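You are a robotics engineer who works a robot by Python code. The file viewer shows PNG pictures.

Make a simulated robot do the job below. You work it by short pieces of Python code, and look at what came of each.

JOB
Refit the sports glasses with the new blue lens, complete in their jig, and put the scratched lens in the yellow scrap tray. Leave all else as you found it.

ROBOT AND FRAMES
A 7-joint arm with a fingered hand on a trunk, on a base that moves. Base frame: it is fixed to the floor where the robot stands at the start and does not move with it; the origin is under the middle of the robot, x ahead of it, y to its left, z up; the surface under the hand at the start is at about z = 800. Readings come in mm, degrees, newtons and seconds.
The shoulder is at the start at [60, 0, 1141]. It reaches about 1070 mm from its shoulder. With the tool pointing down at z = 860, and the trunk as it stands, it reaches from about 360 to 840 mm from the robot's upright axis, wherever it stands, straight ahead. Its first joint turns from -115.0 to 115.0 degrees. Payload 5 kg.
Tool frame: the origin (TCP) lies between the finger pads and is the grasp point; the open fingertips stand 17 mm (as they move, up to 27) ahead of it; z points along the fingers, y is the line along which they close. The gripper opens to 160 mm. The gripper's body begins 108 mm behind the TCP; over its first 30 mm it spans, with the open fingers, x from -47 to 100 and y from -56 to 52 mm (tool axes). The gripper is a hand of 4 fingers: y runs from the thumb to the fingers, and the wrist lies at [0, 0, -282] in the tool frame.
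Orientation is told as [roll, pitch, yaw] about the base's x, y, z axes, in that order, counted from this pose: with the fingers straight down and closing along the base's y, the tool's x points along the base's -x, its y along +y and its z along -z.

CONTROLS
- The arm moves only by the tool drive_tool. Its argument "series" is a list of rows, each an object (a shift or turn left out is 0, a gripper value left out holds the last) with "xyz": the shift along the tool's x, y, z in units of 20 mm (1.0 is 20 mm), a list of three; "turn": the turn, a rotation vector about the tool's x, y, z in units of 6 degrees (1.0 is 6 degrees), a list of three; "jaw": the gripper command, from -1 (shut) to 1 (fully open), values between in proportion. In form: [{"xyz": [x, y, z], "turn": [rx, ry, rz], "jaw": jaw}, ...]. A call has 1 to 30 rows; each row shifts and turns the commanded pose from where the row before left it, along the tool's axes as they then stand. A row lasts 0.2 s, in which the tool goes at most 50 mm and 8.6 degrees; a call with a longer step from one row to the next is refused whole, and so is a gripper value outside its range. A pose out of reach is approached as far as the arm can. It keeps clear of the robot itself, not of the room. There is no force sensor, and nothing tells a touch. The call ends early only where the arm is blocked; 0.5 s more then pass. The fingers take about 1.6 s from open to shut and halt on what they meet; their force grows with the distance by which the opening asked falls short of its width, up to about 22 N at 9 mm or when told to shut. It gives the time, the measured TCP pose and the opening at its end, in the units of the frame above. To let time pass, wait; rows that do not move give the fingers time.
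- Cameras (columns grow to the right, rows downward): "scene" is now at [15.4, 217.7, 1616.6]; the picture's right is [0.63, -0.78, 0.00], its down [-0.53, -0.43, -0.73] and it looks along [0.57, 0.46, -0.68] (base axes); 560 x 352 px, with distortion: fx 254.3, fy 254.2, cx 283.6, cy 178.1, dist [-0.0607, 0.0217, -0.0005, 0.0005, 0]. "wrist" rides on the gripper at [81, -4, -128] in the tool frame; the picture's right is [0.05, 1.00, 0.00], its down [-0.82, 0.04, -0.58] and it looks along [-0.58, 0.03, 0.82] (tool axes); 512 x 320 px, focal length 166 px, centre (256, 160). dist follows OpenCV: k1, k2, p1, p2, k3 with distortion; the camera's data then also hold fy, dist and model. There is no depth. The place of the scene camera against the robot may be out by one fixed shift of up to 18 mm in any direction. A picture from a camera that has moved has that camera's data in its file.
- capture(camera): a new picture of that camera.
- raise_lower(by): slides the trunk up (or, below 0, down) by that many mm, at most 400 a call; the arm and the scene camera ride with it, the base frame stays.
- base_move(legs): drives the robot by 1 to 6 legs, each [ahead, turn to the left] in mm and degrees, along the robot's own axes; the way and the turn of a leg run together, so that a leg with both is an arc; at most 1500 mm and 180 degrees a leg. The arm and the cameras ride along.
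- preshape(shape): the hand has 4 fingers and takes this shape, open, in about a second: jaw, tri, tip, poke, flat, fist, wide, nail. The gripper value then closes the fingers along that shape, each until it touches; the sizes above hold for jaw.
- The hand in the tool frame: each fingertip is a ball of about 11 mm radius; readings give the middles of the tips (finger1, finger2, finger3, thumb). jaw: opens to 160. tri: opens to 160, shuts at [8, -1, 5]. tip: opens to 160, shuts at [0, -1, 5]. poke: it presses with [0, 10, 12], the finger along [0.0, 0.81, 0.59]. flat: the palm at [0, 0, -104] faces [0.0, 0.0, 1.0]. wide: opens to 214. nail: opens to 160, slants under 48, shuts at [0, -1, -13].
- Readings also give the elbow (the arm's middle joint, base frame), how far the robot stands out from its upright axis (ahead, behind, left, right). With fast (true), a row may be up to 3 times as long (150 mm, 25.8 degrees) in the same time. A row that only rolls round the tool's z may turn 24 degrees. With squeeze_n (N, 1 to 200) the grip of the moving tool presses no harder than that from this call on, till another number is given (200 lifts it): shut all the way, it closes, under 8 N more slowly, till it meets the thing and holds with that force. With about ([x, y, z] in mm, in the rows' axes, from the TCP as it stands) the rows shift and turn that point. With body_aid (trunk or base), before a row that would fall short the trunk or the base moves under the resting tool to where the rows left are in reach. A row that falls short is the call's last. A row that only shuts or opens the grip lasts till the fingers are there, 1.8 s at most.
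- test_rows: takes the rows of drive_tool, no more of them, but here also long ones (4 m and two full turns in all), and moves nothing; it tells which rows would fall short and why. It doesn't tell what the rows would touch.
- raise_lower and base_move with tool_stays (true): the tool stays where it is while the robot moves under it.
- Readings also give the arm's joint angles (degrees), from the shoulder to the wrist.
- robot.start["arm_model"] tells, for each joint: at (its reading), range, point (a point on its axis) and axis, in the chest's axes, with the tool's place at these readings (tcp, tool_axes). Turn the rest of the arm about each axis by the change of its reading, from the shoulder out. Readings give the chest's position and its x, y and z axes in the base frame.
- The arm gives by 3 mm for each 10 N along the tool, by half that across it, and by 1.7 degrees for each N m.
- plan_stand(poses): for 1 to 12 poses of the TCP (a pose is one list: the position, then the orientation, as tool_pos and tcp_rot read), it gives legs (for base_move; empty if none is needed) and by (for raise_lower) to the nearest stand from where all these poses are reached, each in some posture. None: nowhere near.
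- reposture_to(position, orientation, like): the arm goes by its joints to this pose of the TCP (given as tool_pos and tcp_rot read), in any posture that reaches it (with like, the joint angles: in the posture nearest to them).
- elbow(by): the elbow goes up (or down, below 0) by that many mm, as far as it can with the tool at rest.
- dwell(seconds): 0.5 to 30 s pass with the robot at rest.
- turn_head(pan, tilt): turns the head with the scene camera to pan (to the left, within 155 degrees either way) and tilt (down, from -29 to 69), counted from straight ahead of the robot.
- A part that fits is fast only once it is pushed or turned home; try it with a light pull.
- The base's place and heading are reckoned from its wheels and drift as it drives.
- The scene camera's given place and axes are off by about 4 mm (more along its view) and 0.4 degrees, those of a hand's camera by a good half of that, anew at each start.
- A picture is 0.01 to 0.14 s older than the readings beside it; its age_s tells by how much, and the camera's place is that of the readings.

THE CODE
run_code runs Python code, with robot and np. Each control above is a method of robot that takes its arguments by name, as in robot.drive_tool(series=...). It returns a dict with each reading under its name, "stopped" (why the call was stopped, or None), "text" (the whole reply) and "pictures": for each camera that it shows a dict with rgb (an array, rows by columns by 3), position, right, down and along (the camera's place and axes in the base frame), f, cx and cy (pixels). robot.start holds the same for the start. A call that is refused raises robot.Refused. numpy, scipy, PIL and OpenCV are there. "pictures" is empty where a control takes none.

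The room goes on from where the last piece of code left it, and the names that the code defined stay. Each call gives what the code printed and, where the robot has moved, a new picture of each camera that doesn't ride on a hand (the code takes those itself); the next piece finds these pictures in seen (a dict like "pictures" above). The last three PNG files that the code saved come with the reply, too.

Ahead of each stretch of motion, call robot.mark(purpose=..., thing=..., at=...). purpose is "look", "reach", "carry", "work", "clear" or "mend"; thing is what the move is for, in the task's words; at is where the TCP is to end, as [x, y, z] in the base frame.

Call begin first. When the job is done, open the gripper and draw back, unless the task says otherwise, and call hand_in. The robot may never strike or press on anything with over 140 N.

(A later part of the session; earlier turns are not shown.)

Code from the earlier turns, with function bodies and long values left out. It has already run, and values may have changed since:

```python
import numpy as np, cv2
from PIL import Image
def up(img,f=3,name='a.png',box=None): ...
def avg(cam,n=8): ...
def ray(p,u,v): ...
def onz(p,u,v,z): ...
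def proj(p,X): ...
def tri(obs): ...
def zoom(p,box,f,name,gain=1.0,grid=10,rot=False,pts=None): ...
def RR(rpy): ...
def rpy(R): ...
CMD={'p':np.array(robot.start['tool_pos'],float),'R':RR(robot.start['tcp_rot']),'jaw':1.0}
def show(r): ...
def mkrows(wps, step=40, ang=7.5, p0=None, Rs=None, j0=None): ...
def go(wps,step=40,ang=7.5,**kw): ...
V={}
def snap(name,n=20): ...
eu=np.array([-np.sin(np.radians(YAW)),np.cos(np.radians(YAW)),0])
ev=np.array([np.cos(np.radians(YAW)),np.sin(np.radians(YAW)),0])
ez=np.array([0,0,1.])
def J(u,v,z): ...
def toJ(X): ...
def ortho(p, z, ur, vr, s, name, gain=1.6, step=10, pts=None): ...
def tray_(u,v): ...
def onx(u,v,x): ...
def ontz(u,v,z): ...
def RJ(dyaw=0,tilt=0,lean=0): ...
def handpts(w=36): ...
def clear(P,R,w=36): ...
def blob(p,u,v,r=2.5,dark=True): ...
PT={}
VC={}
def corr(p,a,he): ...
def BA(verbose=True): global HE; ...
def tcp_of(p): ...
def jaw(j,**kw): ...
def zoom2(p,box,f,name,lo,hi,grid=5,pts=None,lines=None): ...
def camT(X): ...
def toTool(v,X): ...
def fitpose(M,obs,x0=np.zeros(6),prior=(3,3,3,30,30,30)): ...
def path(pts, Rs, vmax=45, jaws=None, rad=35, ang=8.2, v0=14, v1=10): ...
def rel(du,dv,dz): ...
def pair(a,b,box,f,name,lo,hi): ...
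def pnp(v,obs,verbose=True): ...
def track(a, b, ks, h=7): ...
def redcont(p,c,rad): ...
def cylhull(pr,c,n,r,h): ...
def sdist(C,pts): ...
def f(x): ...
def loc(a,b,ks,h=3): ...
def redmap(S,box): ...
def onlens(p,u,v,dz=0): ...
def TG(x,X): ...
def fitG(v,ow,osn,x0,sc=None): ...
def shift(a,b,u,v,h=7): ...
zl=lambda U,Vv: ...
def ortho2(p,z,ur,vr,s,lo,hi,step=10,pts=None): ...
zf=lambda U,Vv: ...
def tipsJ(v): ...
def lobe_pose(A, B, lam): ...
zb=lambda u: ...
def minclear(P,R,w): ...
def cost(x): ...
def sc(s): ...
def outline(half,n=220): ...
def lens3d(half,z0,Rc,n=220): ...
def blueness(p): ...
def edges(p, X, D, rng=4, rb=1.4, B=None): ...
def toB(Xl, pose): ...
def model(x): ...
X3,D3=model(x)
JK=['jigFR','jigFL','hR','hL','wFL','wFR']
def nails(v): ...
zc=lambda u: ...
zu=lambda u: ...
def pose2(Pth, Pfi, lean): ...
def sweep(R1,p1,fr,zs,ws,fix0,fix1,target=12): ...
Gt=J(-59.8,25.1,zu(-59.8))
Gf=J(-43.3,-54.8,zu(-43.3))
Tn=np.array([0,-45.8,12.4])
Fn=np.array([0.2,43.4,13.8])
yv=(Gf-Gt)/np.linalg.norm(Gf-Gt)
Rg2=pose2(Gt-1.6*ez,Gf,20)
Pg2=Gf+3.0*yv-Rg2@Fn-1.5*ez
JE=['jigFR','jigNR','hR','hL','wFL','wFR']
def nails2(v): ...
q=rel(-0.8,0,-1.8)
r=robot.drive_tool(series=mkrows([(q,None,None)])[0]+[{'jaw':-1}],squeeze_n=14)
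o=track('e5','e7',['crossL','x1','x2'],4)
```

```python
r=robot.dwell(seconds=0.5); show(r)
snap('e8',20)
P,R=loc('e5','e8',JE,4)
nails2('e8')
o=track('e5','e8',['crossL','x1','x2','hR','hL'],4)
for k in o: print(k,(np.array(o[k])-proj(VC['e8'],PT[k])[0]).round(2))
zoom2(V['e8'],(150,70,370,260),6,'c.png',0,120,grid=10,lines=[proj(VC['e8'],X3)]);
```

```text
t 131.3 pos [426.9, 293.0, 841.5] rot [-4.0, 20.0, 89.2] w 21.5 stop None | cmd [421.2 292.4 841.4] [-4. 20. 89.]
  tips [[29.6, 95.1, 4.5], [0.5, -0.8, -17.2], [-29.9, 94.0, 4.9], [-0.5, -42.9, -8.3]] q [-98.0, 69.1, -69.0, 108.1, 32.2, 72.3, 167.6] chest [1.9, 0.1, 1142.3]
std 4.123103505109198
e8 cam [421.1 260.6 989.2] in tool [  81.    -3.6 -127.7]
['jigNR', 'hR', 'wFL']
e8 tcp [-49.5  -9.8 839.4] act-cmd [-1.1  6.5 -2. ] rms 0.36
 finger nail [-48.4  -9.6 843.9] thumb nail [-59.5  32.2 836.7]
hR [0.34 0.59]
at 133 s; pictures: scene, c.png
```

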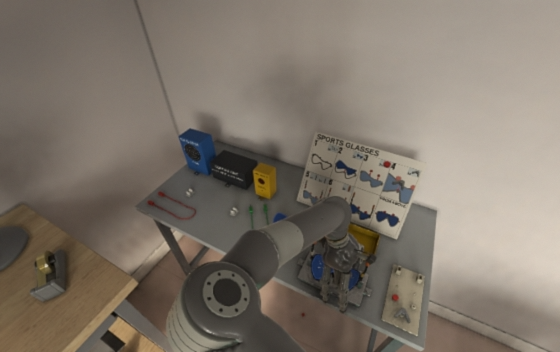

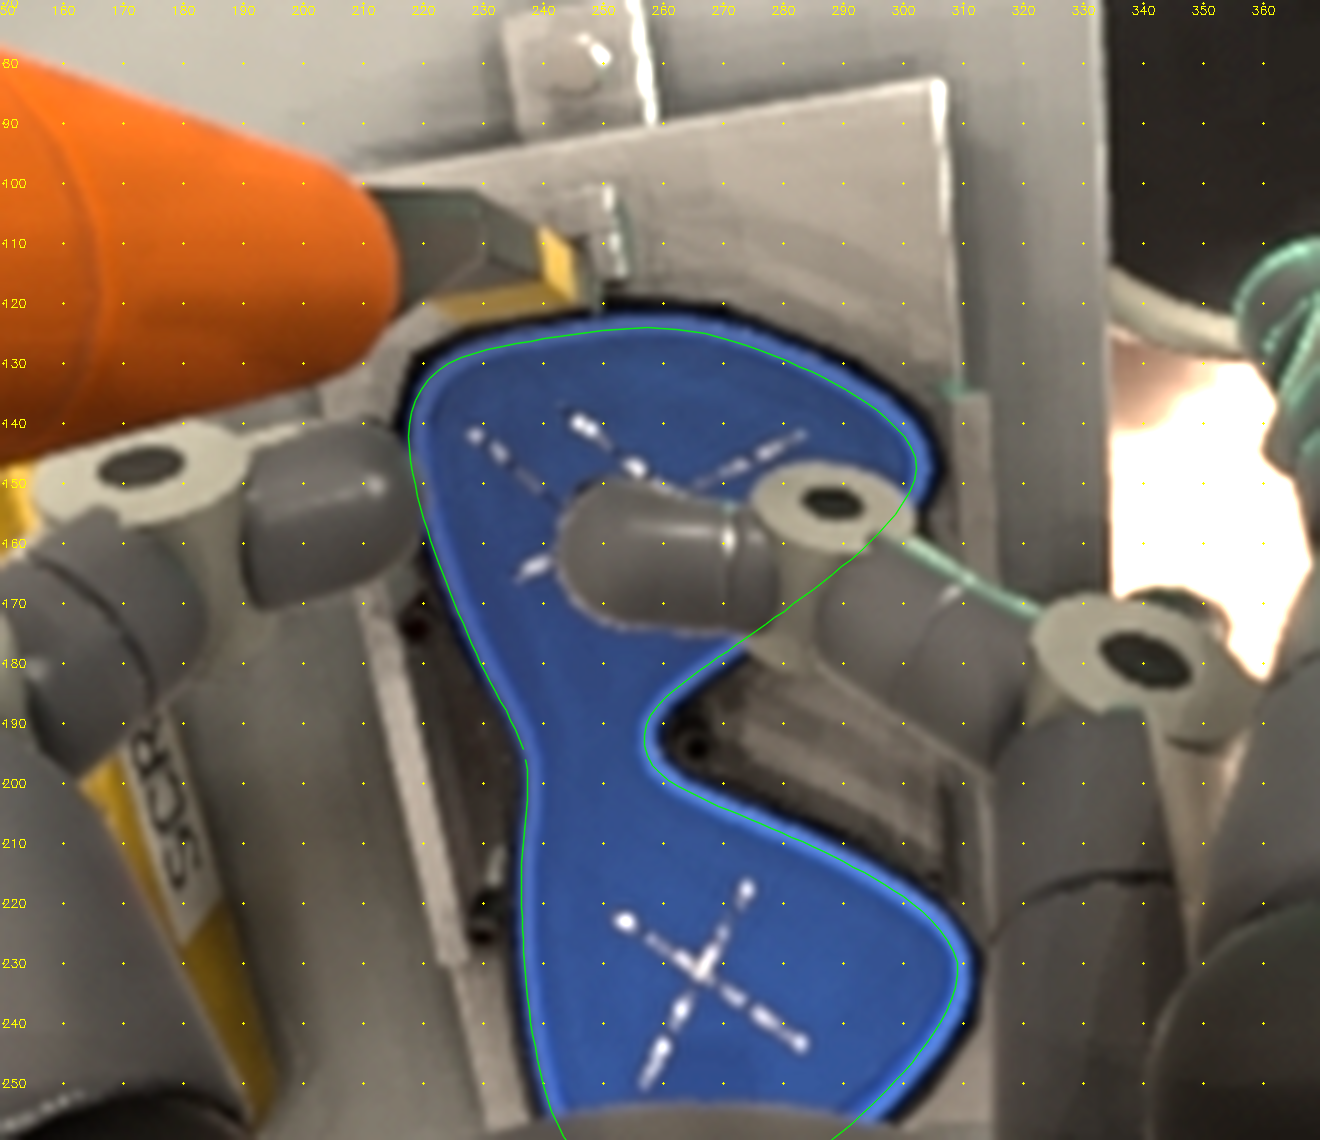

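```python
robot.mark(purpose="mend",thing="scratched lens",at=[float(x) for x in Pg2])
jaw(50/80-1,squeeze_n=14)
base=Pg2-2.8*eu-1.2*ev
go([(base+7*ez,None,58/80-1,9),(base+8*ez,None,65/80-1)])
go([(base-2.5*ez,None,None,3.5)])
snap('e9',20)
P,R=loc('e5','e9',JE+['crossL','x1','x2'],4)
nails2('e9')
Image.fromarray(np.vstack([zoom2(V[k],(160,105,350,180),8,None,0,120,grid=10,lines=[proj(VC[k],X3)]) for k in ('e6','e9')])).save('c.png')
```

```text
t 134.6 pos [426.6, 294.0, 841.8] rot [-4.2, 20.0, 89.1] w 51.8 stop None | cmd [421.2 292.4 841.4] [-4. 20. 89.]
  tips [[29.8, 123.8, -13.7], [0.2, 34.4, -9.7], [-29.3, 123.8, -14.8], [0.3, -44.4, -9.8]] q [-98.2, 69.1, -69.1, 108.2, 32.2, 72.3, 167.7] chest [1.7, 0.0, 1142.2]
t 136.0 pos [422.0, 292.3, 852.9] rot [-4.2, 19.9, 88.8] w 63.5 stop None | cmd [421.4 291.5 852.2] [-4. 20. 89.]
  tips [[29.8, 123.8, -13.7], [-0.5, 43.5, 0.7], [-30.0, 124.9, -15.6], [-0.4, -44.2, -0.3]] q [-98.8, 68.3, -70.0, 108.6, 31.1, 73.3, 167.7] chest [-1.0, 1.7, 1142.0]
t 137.0 pos [423.5, 293.3, 846.8] rot [-4.1, 20.0, 89.0] w 63.4 stop None | cmd [421.4 291.5 841.7] [-4. 20. 89.]
  tips [[29.8, 123.8, -13.7], [0.4, 41.0, 0.1], [-30.0, 124.9, -15.6], [0.4, -45.1, -2.1]] q [-98.4, 68.8, -69.4, 108.2, 31.6, 73.1, 167.7] chest [-1.5, 1.5, 1142.1]
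std 3.240473370169952
e9 cam [416.1 262.6 994.2] in tool [  79.4   -2.3 -128.1]
['jigNR', 'hR', 'hL', 'wFL']
e9 tcp [-47.5 -14.  845.4] act-cmd [1.8 2.3 3.7] rms 0.13
 finger nail [-44.  -54.7 830.8] thumb nail [-61.1  29.9 837.3]
at 137 s; pictures: scene, c.png
```

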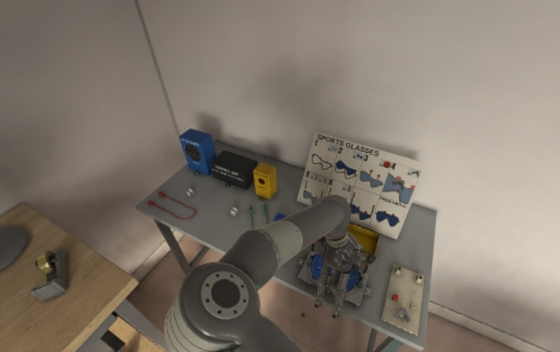

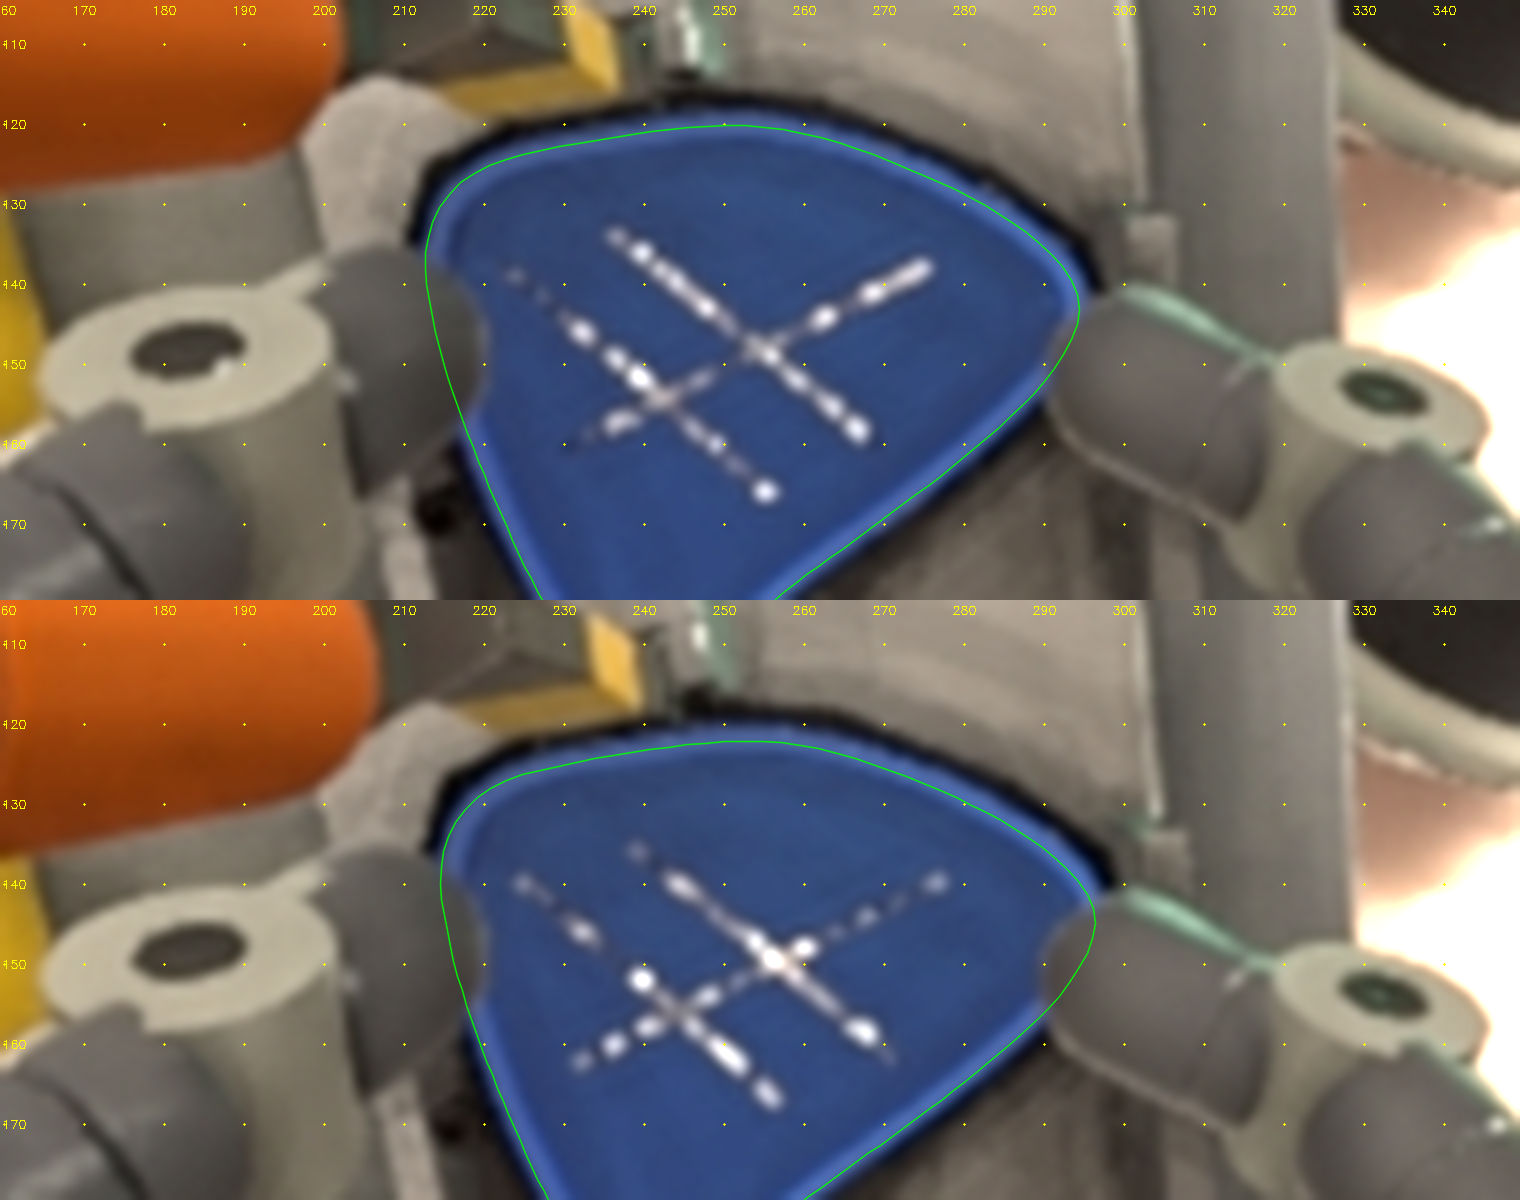

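```python
robot.mark(purpose="reach",thing="scratched lens",at=[float(x) for x in rel(0,0,-1)])
q=rel(0,-0.8,-1.0)
r=robot.drive_tool(series=mkrows([(q,None,61.5/80-1)])[0]+[{},{},{}],squeeze_n=14); CMD['p']=q; CMD['jaw']=61.5/80-1; show(r)
snap('e10',10)
P,R=loc('e5','e10',JE,4)
nails2('e10')
Image.fromarray(np.vstack([zoom2(V[k],(160,105,350,180),8,None,0,120,grid=10,lines=[proj(VC[k],X3)]) for k in ('e9','e10')])).save('c.png')
```

```text
t 137.9 pos [421.2, 293.0, 845.7] rot [-4.0, 20.0, 89.1] w 60.9 stop None | cmd [420.6 291.3 840.7] [-4. 20. 89.]
  tips [[29.8, 123.8, -13.7], [-0.5, 40.9, -2.7], [-30.0, 124.9, -15.6], [0.3, -43.3, -5.7]] q [-98.5, 68.9, -69.3, 108.5, 32.1, 72.7, 167.6] chest [-1.3, 1.6, 1142.0]
std 3.2425077881638273
e10 cam [415.9 259.5 992.1] in tool [  81.6   -4.  -126.1]
['jigNR', 'hR', 'hL', 'wFL']
e10 tcp [-47.8 -14.8 842.9] act-cmd [1.5 2.4 2.3] rms 0.14
 finger nail [-42.5 -55.2 830.7] thumb nail [-59.5  27.4 838. ]
at 138 s; pictures: scene, c.png
```

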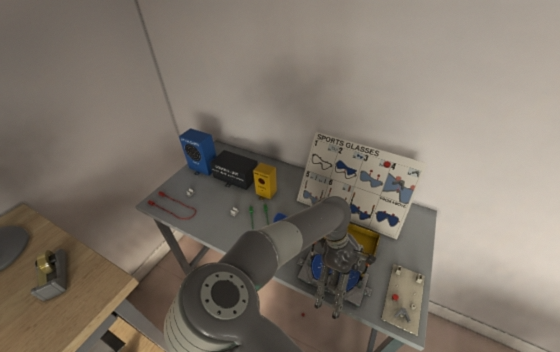

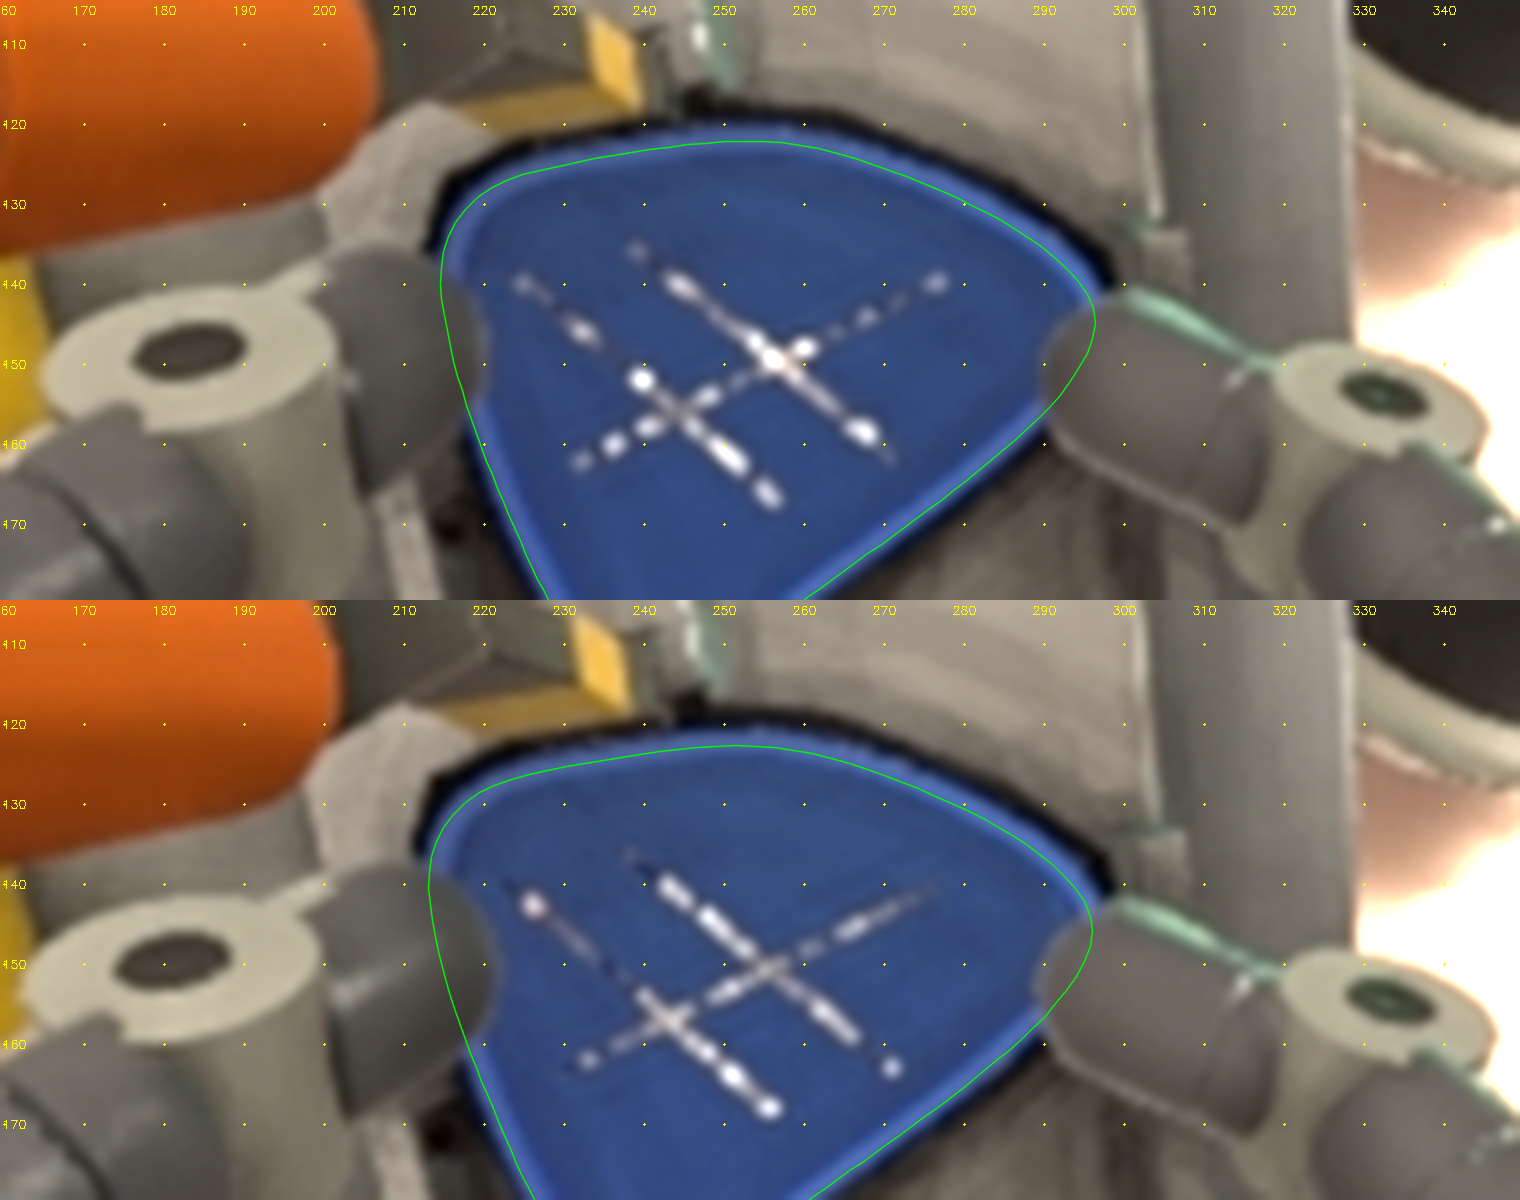

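```python
q=rel(-1.2,0,-4.0)
r=robot.drive_tool(series=mkrows([(rel(-0.6,0,-2),None,None),(q,None,58/80-1)])[0]+[{},{},{}],squeeze_n=14); CMD['p']=q; CMD['jaw']=58/80-1; show(r)
snap('e11',10)
P,R=loc('e5','e11',JE,4)
nails2('e11')
Image.fromarray(np.vstack([zoom2(V[k],(160,105,350,180),8,None,0,120,grid=10,lines=[proj(VC[k],X3)]) for k in ('e10','e11')])).save('c.png')
```

```text
t 139.4 pos [423.2, 291.9, 842.7] rot [-4.8, 19.8, 88.9] w 56.2 stop None | cmd [420.8 290.2 836.7] [-4. 20. 89.]
  tips [[30.1, 125.3, -15.2], [0.4, 38.0, -6.3], [-30.0, 124.3, -14.7], [0.3, -44.6, -6.6]] q [-98.7, 69.3, -69.3, 108.8, 32.9, 71.8, 167.9] chest [-1.2, 1.5, 1142.0]
std 2.3846514854661125
e11 cam [416.9 260.7 989.1] in tool [  79.1   -5.  -127.2]
['jigNR', 'hR', 'hL', 'wFL']
e11 tcp [-48.8 -13.1 840.4] act-cmd [1.7 4.1 3.7] rms 0.19
 finger nail [-43.8 -50.7 831.6] thumb nail [-60.4  30.5 837. ]
at 139 s; pictures: scene, c.png
```

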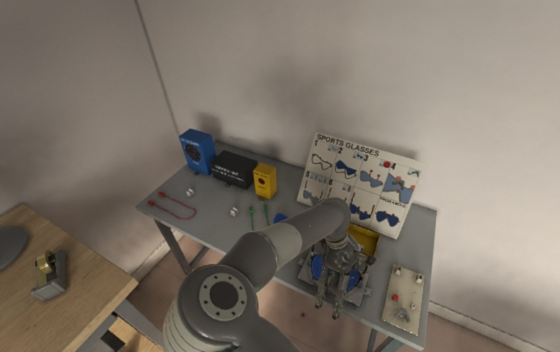

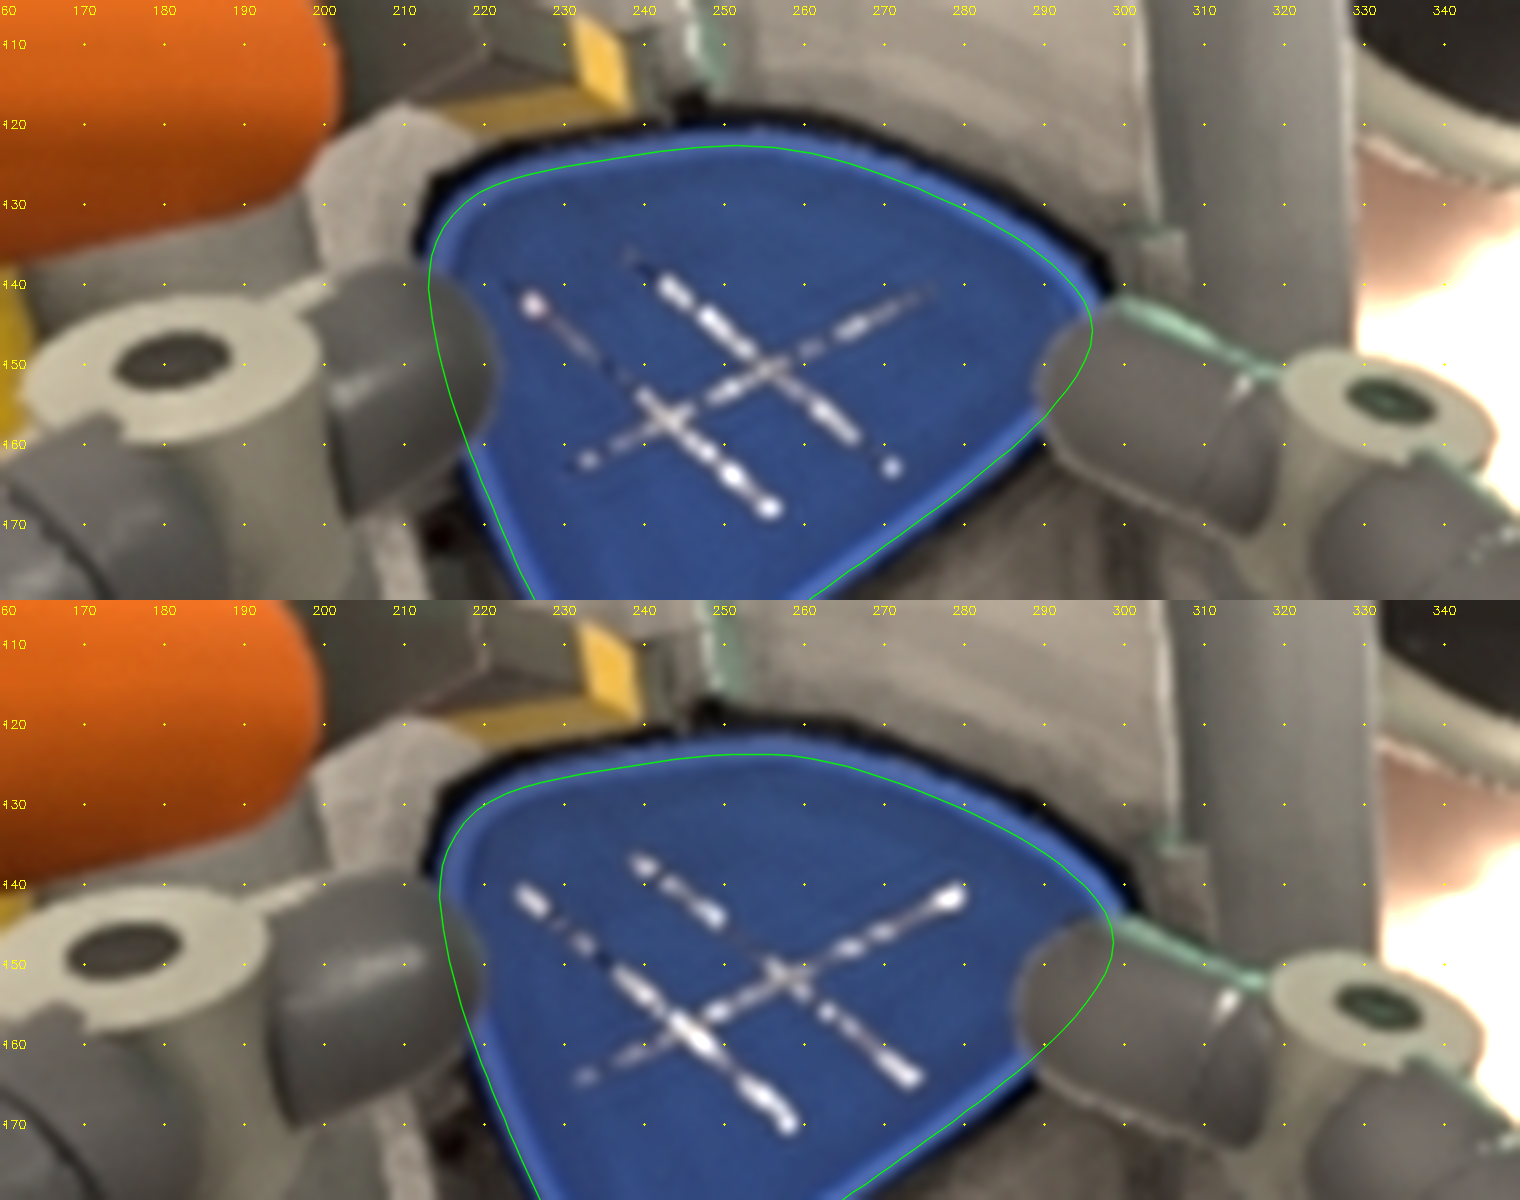

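```python
robot.mark(purpose="mend",thing="scratched lens",at=[float(x) for x in J(-50,-15.2,847)])
go([(rel(1.5,1.0,6),None,61.5/80-1),(J(-50,-17,850),None,64/80-1),(J(-51.5,-17.8,852),None,67/80-1),(J(-51.8,-17.8,843.4),None,None,3)])
snap('e12',20)
P,R=loc('e5','e12',JE+['crossL','x1','x2'],4)
nails2('e12')
Image.fromarray(np.vstack([zoom2(V[k],(160,105,350,180),8,None,0,120,grid=10) for k in ('e9','e12')])).save('c.png')
```

```text
t 141.0 pos [421.3, 290.5, 849.4] rot [-3.8, 20.0, 89.0] w 66.5 stop None | cmd [420.5 288.7 843.4] [-4. 20. 89.]
  tips [[29.0, 124.4, -14.0], [0.6, 44.9, 2.6], [-30.0, 124.3, -14.7], [-0.2, -45.7, 0.1]] q [-98.6, 68.5, -69.7, 108.8, 31.5, 73.0, 167.3] chest [-1.4, 1.2, 1142.1]
std 4.579115866534215
e12 cam [416.7 259.3 996.6] in tool [  79.7   -4.4 -127.6]
['jigFR', 'jigNR', 'hR', 'hL', 'wFL', 'wFR']
e12 tcp [-50.5 -15.6 848.2] act-cmd [1.3 2.2 4.8] rms 0.44
 finger nail [-47.3 -60.3 831.2] thumb nail [-64.3  29.  837.8]
at 141 s; pictures: scene, c.png
```

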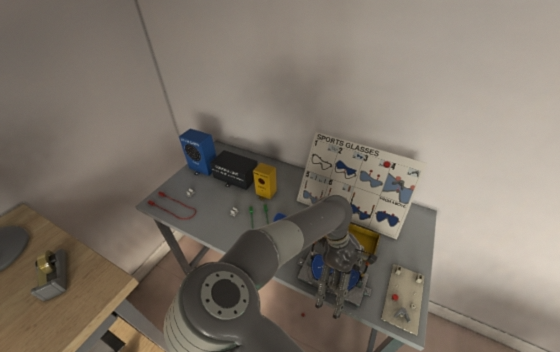

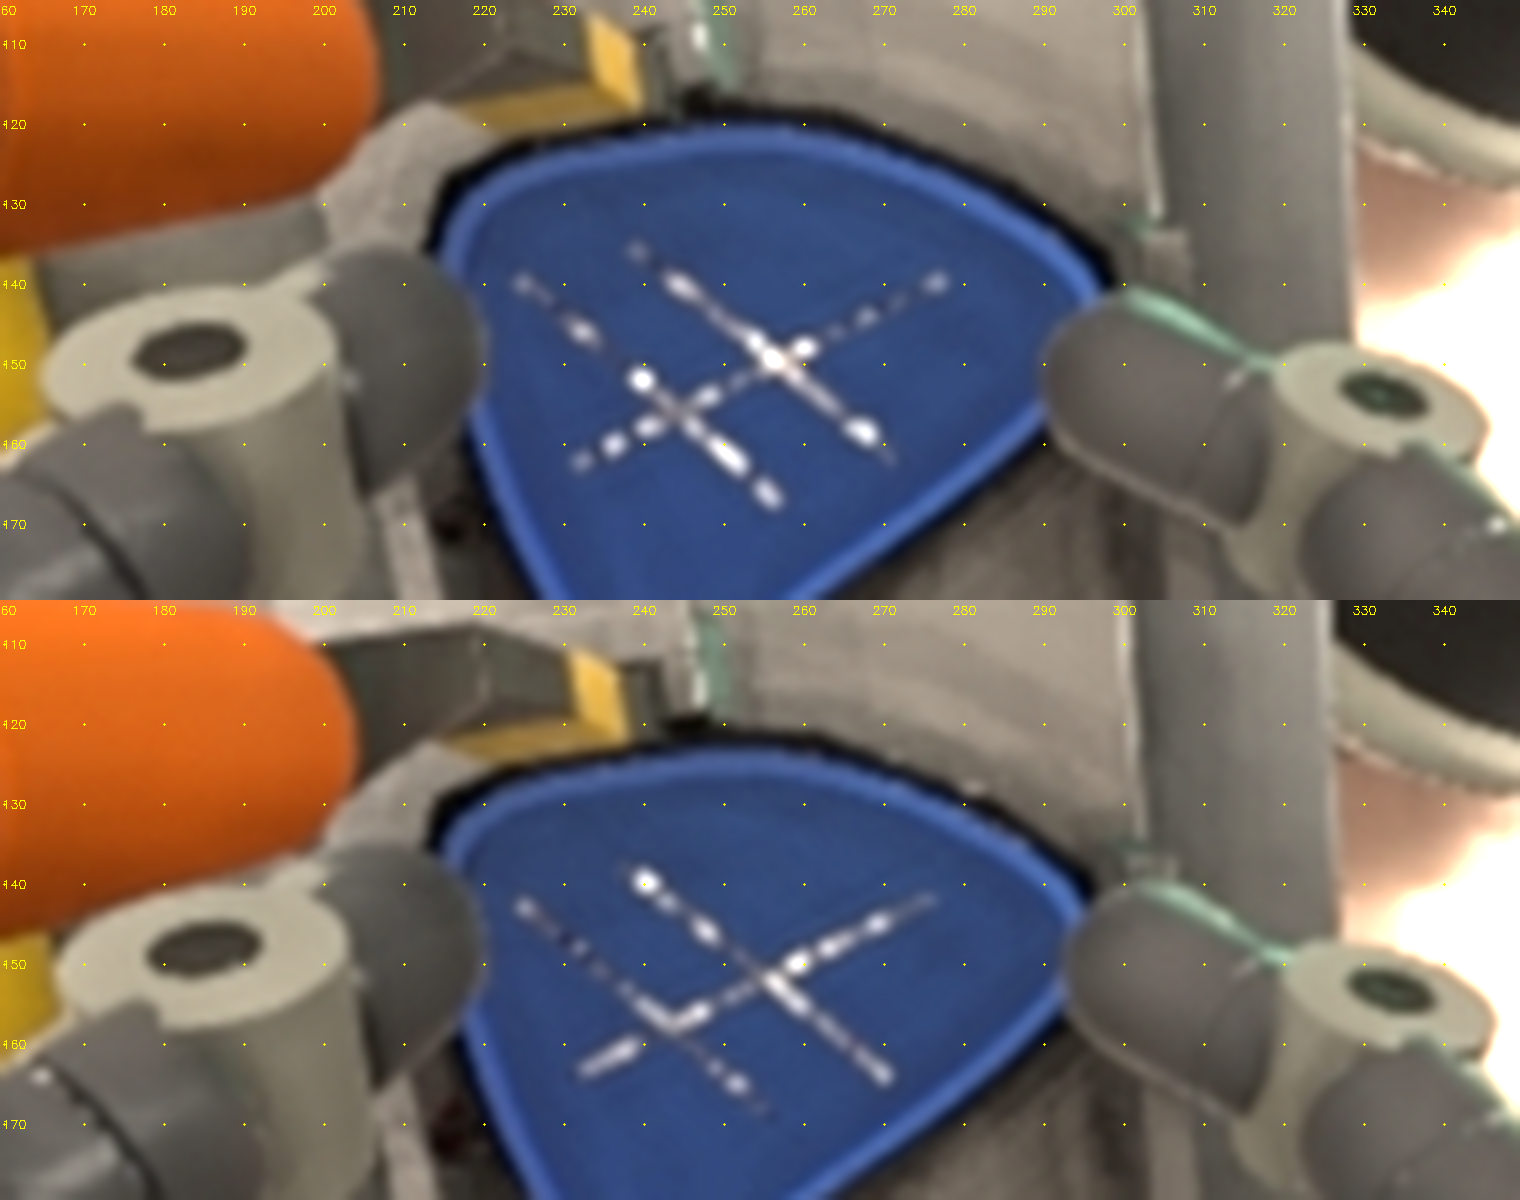

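```python
robot.mark(purpose="reach",thing="scratched lens",at=[float(x) for x in rel(-1.5,0,-5)])
tz=CMD['R'][:,2]; p0=CMD['p'].copy()
rows=mkrows([(p0+1.5*tz,None,None),(p0+3*tz,None,63.5/80-1),(p0+4.3*tz,None,None),(p0+5.5*tz,None,60.3/80-1)])[0]+[{},{}]
r=robot.drive_tool(series=rows,squeeze_n=14); CMD['p']=p0+5.5*tz; CMD['jaw']=60.3/80-1; show(r)
snap('e13',10)
P,R=loc('e5','e13',JE,4)
nails2('e13')
Image.fromarray(np.vstack([zoom2(V[k],(160,105,350,180),8,None,0,120,grid=10) for k in ('e12','e13')])).save('c.png')
```

```text
t 142.7 pos [419.5, 290.1, 847.9] rot [-4.2, 19.9, 89.4] w 65.3 stop None | cmd [420.8 286.9 838.2] [-4. 20. 89.]
  tips [[29.8, 100.2, 2.3], [-0.9, 43.0, 1.2], [-30.1, 97.9, 2.7], [0.7, -43.4, -1.4]] q [-99.0, 68.5, -69.7, 109.3, 32.1, 72.4, 167.2] chest [-1.7, -0.2, 1140.9]
std 2.4182566712019873
e13 cam [413.3 256.8 995. ] in tool [  81.4   -3.5 -127. ]
['jigFR', 'jigNR', 'hR', 'hL', 'wFL']
e13 tcp [-50.1 -17.9 846.9] act-cmd [ 3.6 -0.   8.6] rms 0.2
 finger nail [-45.8 -60.3 830.5] thumb nail [-63.4  24.5 838.3]
at 143 s; pictures: scene, c.png
```

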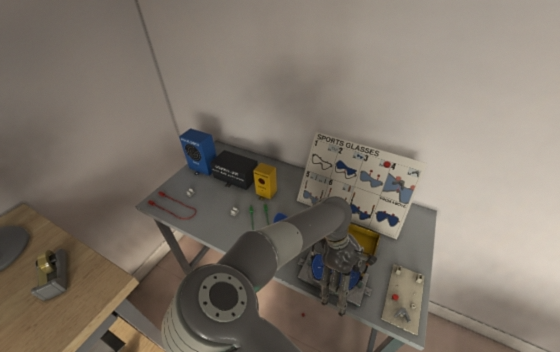

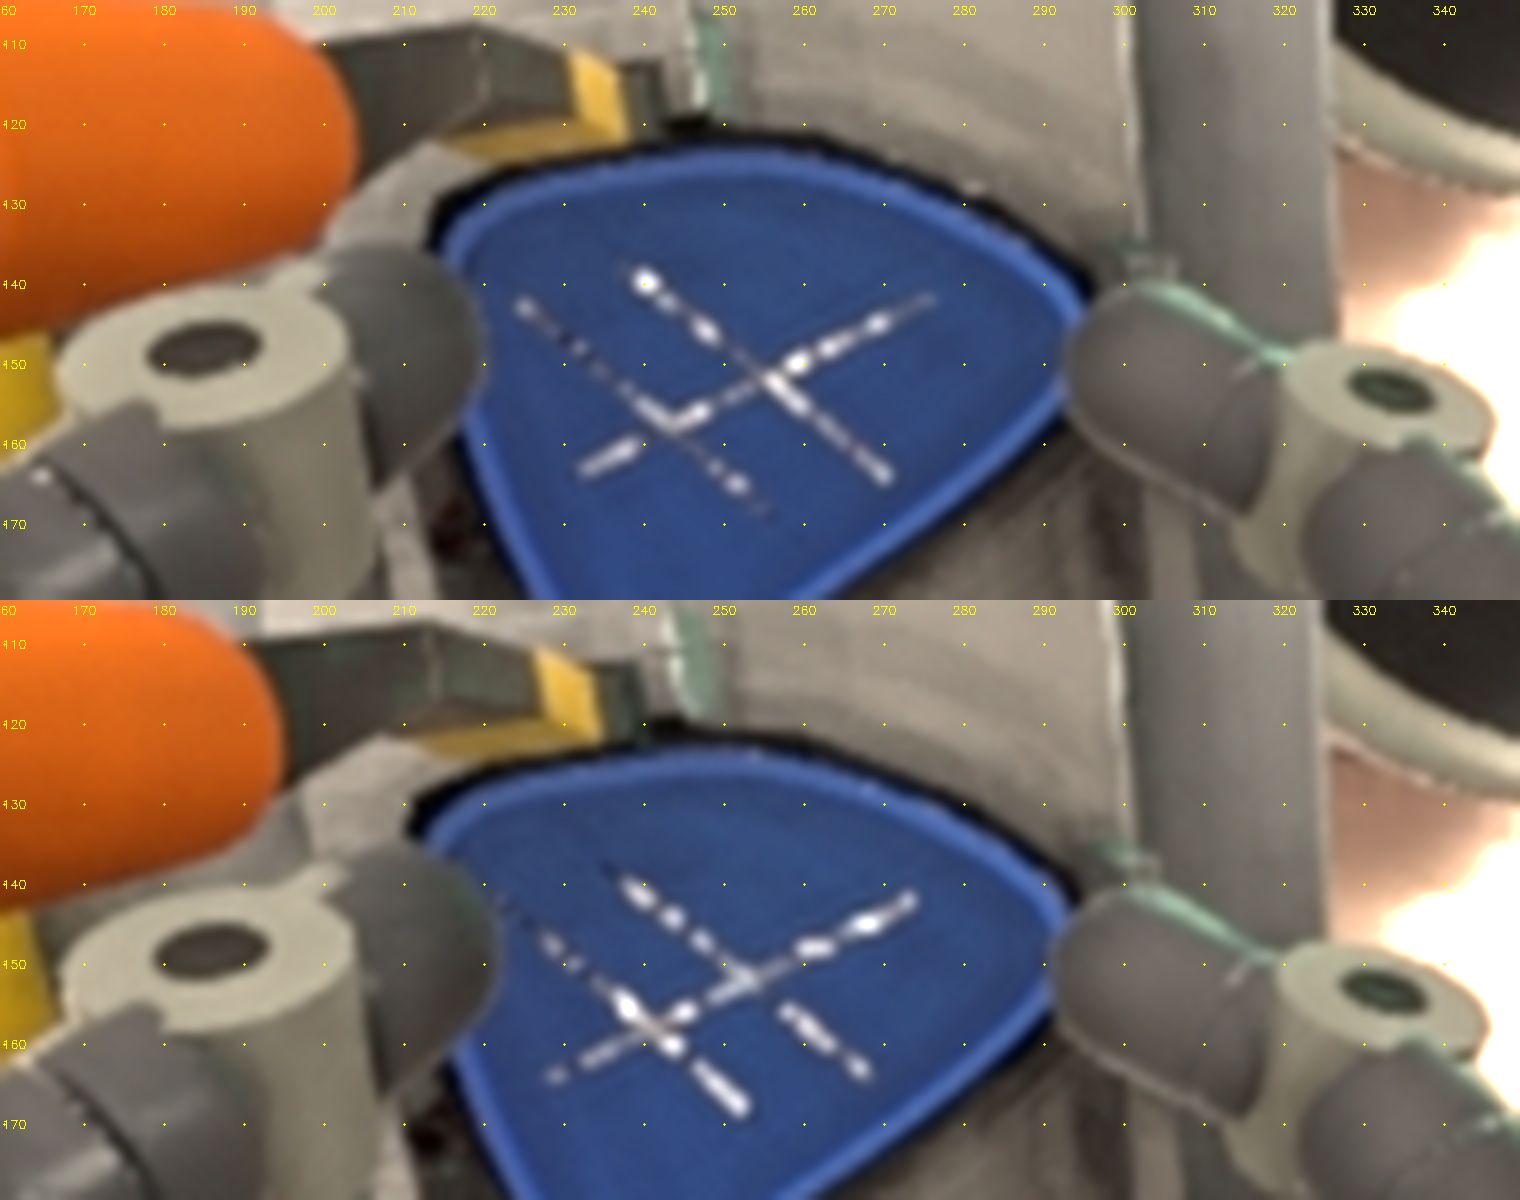

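```python
go([(rel(0.3,3.5,3.0),None,None,1.6)])
snap('e14',10)
P,R=loc('e5','e14',JE,4)
nails2('e14')
Image.fromarray(np.vstack([zoom2(V[k],(160,105,350,180),8,None,0,120,grid=10) for k in ('e13','e14')])).save('c.png')
```

```text
t 143.7 pos [420.9, 290.9, 849.9] rot [-4.0, 19.8, 89.3] w 65.6 stop None | cmd [424.2 287.9 841.2] [-4. 20. 89.]
  tips [[30.1, 96.2, 4.0], [-0.1, 44.1, 2.4], [-29.6, 95.0, 3.7], [-0.4, -42.3, -0.4]] q [-98.5, 68.4, -69.6, 108.8, 31.7, 72.9, 167.0] chest [-1.6, -0.1, 1140.8]
std 4.948032497435452
e14 cam [416.6 258.5 996.1] in tool [  80.1   -4.9 -126.5]
['jigFR', 'jigNR', 'hR', 'hL', 'wFL']
e14 tcp [-50.2 -16.  847.5] act-cmd [ 3.2 -1.7  6.3] rms 0.14
 finger nail [-46.7 -59.8 830.5] thumb nail [-62.9  25.3 837.3]
at 144 s; pictures: scene, c.png
```

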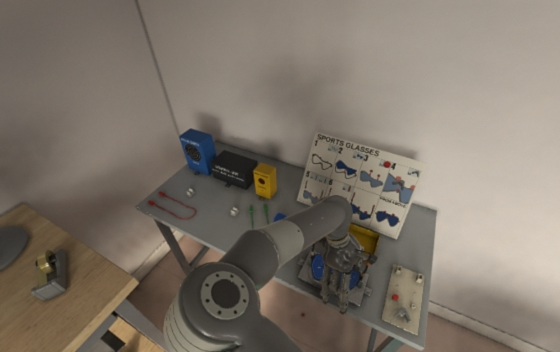

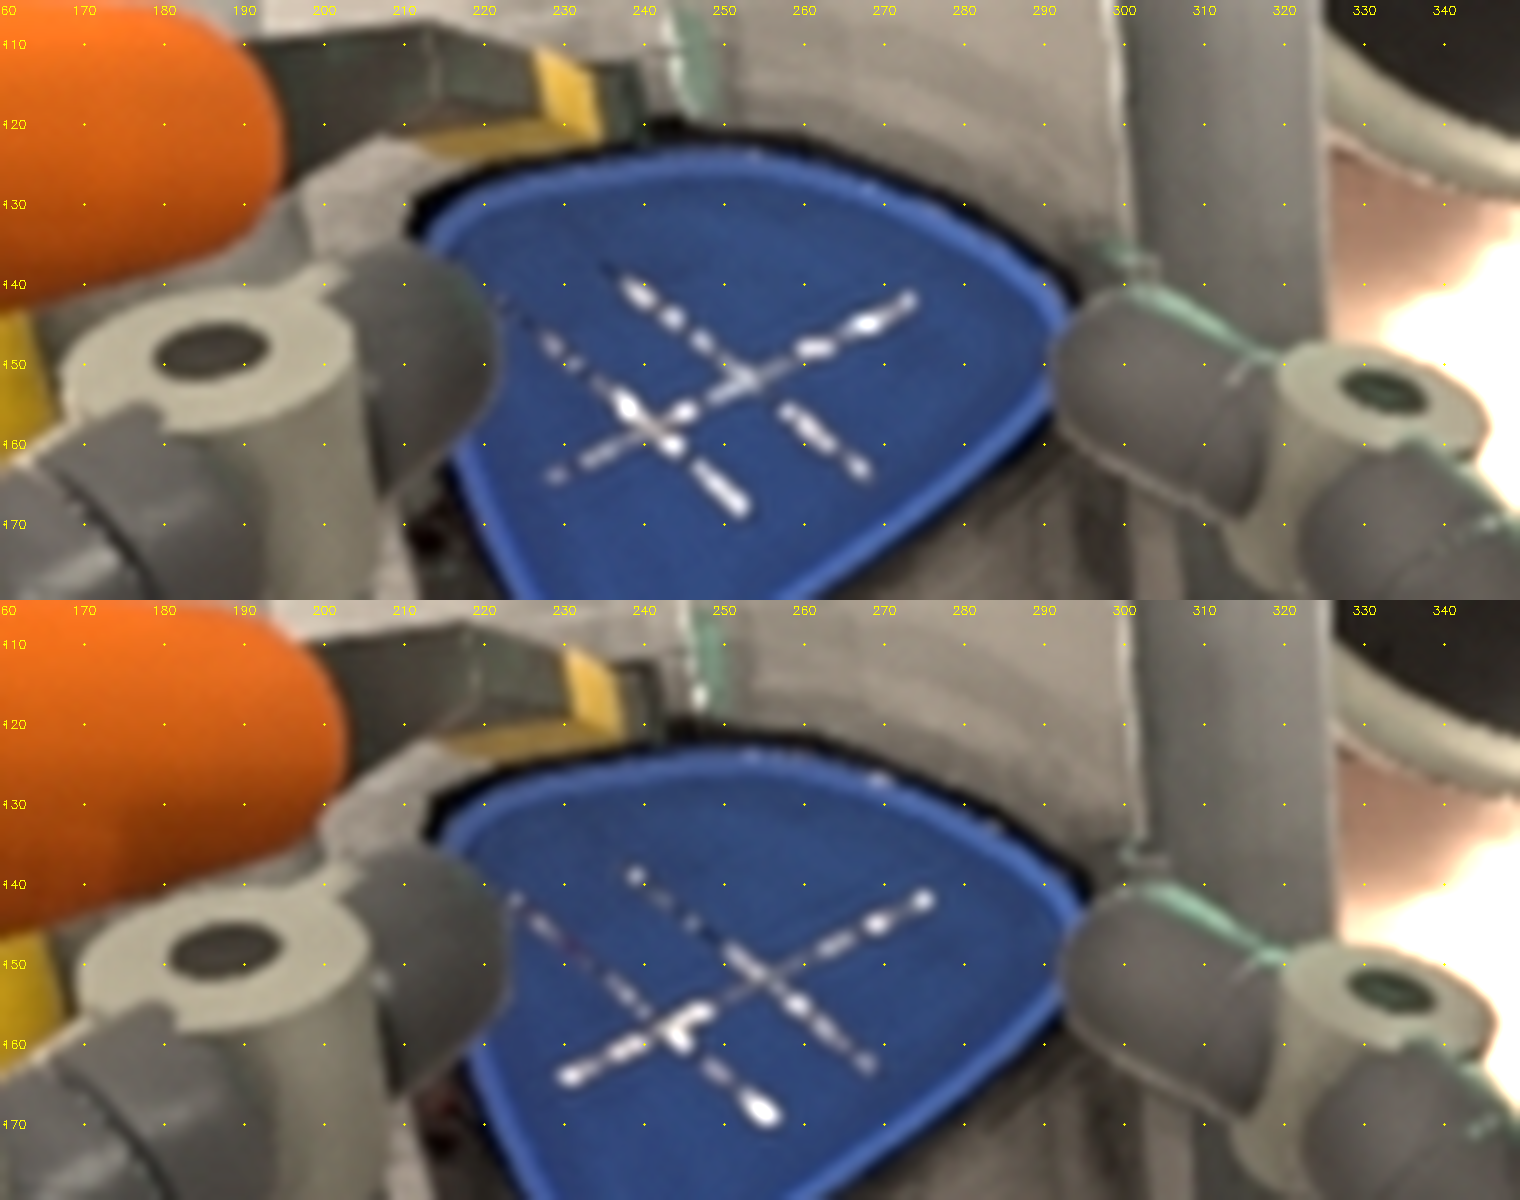

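```python
go([(rel(0.8,0,3.0),None,None,1.1)])
snap('e15',10)
P,R=loc('e5','e15',JE,4)
nails2('e15')
Image.fromarray(np.vstack([zoom2(V[k],(160,105,350,180),8,None,0,120,grid=10) for k in ('e14','e15')])).save('c.png')
```

```text
t 144.4 pos [421.6, 289.5, 847.9] rot [-3.8, 19.9, 89.3] w 65.5 stop None | cmd [424.  288.7 844.2] [-4. 20. 89.]
  tips [[30.3, 95.4, 3.5], [0.6, 45.1, 2.6], [-29.6, 95.0, 3.7], [-0.1, -40.5, -1.1]] q [-98.3, 68.4, -69.6, 108.7, 31.6, 73.0, 166.9] chest [-1.5, -0.0, 1140.8]
std 3.010440547783413
e15 cam [418.  257.6 996.3] in tool [  80.5   -5.3 -128.6]
['jigFR', 'jigNR', 'hR', 'hL', 'wFL']
e15 tcp [-50.4 -15.2 847.5] act-cmd [ 2.2 -0.8  3.3] rms 0.18
 finger nail [-47.4 -60.1 830.7] thumb nail [-62.7  24.4 837.8]
at 144 s; pictures: scene, c.png
```

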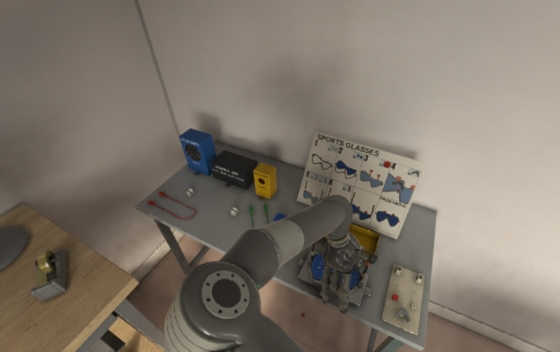

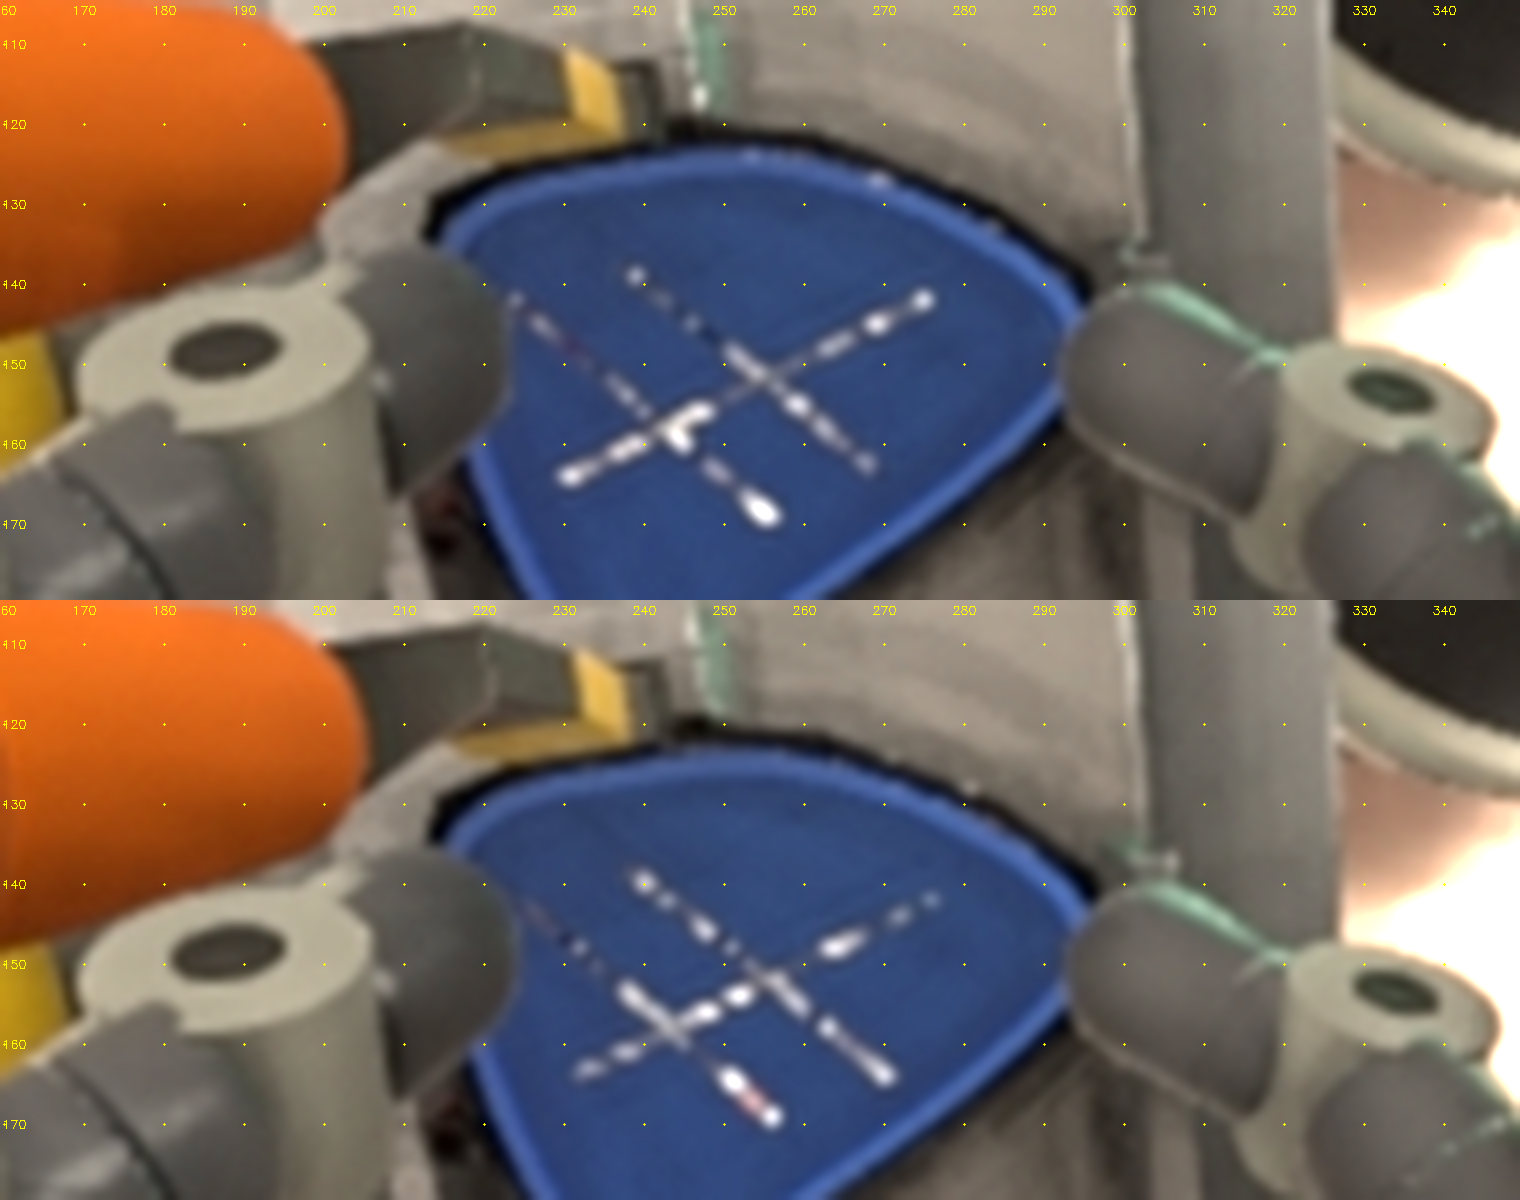

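```python
tz=CMD['R'][:,2]; p0=CMD['p'].copy()
rows=mkrows([(p0+0.8*ez,None,66.5/80-1)])[0]+[{}]+mkrows([(p0+0.8*tz+1.0*ev,None,63.3/80-1)],p0=p0+0.8*ez,j0=0)[0]+[{},{}]
r=robot.drive_tool(series=rows,squeeze_n=200); CMD['p']=p0+0.8*tz+1.0*ev; CMD['jaw']=63.3/80-1; show(r)
snap('e16',10)
P,R=loc('e5','e16',JE,4)
nails2('e16')
Image.fromarray(np.vstack([zoom2(V[k],(160,105,350,180),8,None,0,120,grid=10) for k in ('e15','e16')])).save('c.png')
```

```text
t 145.9 pos [422.8, 287.8, 846.6] rot [-3.8, 20.1, 89.2] w 62.6 stop None | cmd [425.  288.6 843.5] [-4. 20. 89.]
  tips [[30.6, 125.0, -15.3], [0.3, 45.9, -1.5], [-30.5, 124.1, -15.3], [-0.5, -48.0, -1.7]] q [-98.2, 68.7, -69.4, 108.6, 31.9, 72.8, 167.0] chest [-1.2, -0.0, 1140.8]
std 3.7463144682892846
e16 cam [418.  257.2 992.9] in tool [  79.1   -4.  -126.9]
['jigFR', 'jigNR', 'hR', 'hL', 'wFL', 'wFR']
e16 tcp [-51.4 -14.6 844.9] act-cmd [ 1.5 -1.2  1.4] rms 0.27
 finger nail [-46.4 -60.2 831.7] thumb nail [-64.7  32.3 836.1]
at 146 s; pictures: scene, c.png
```

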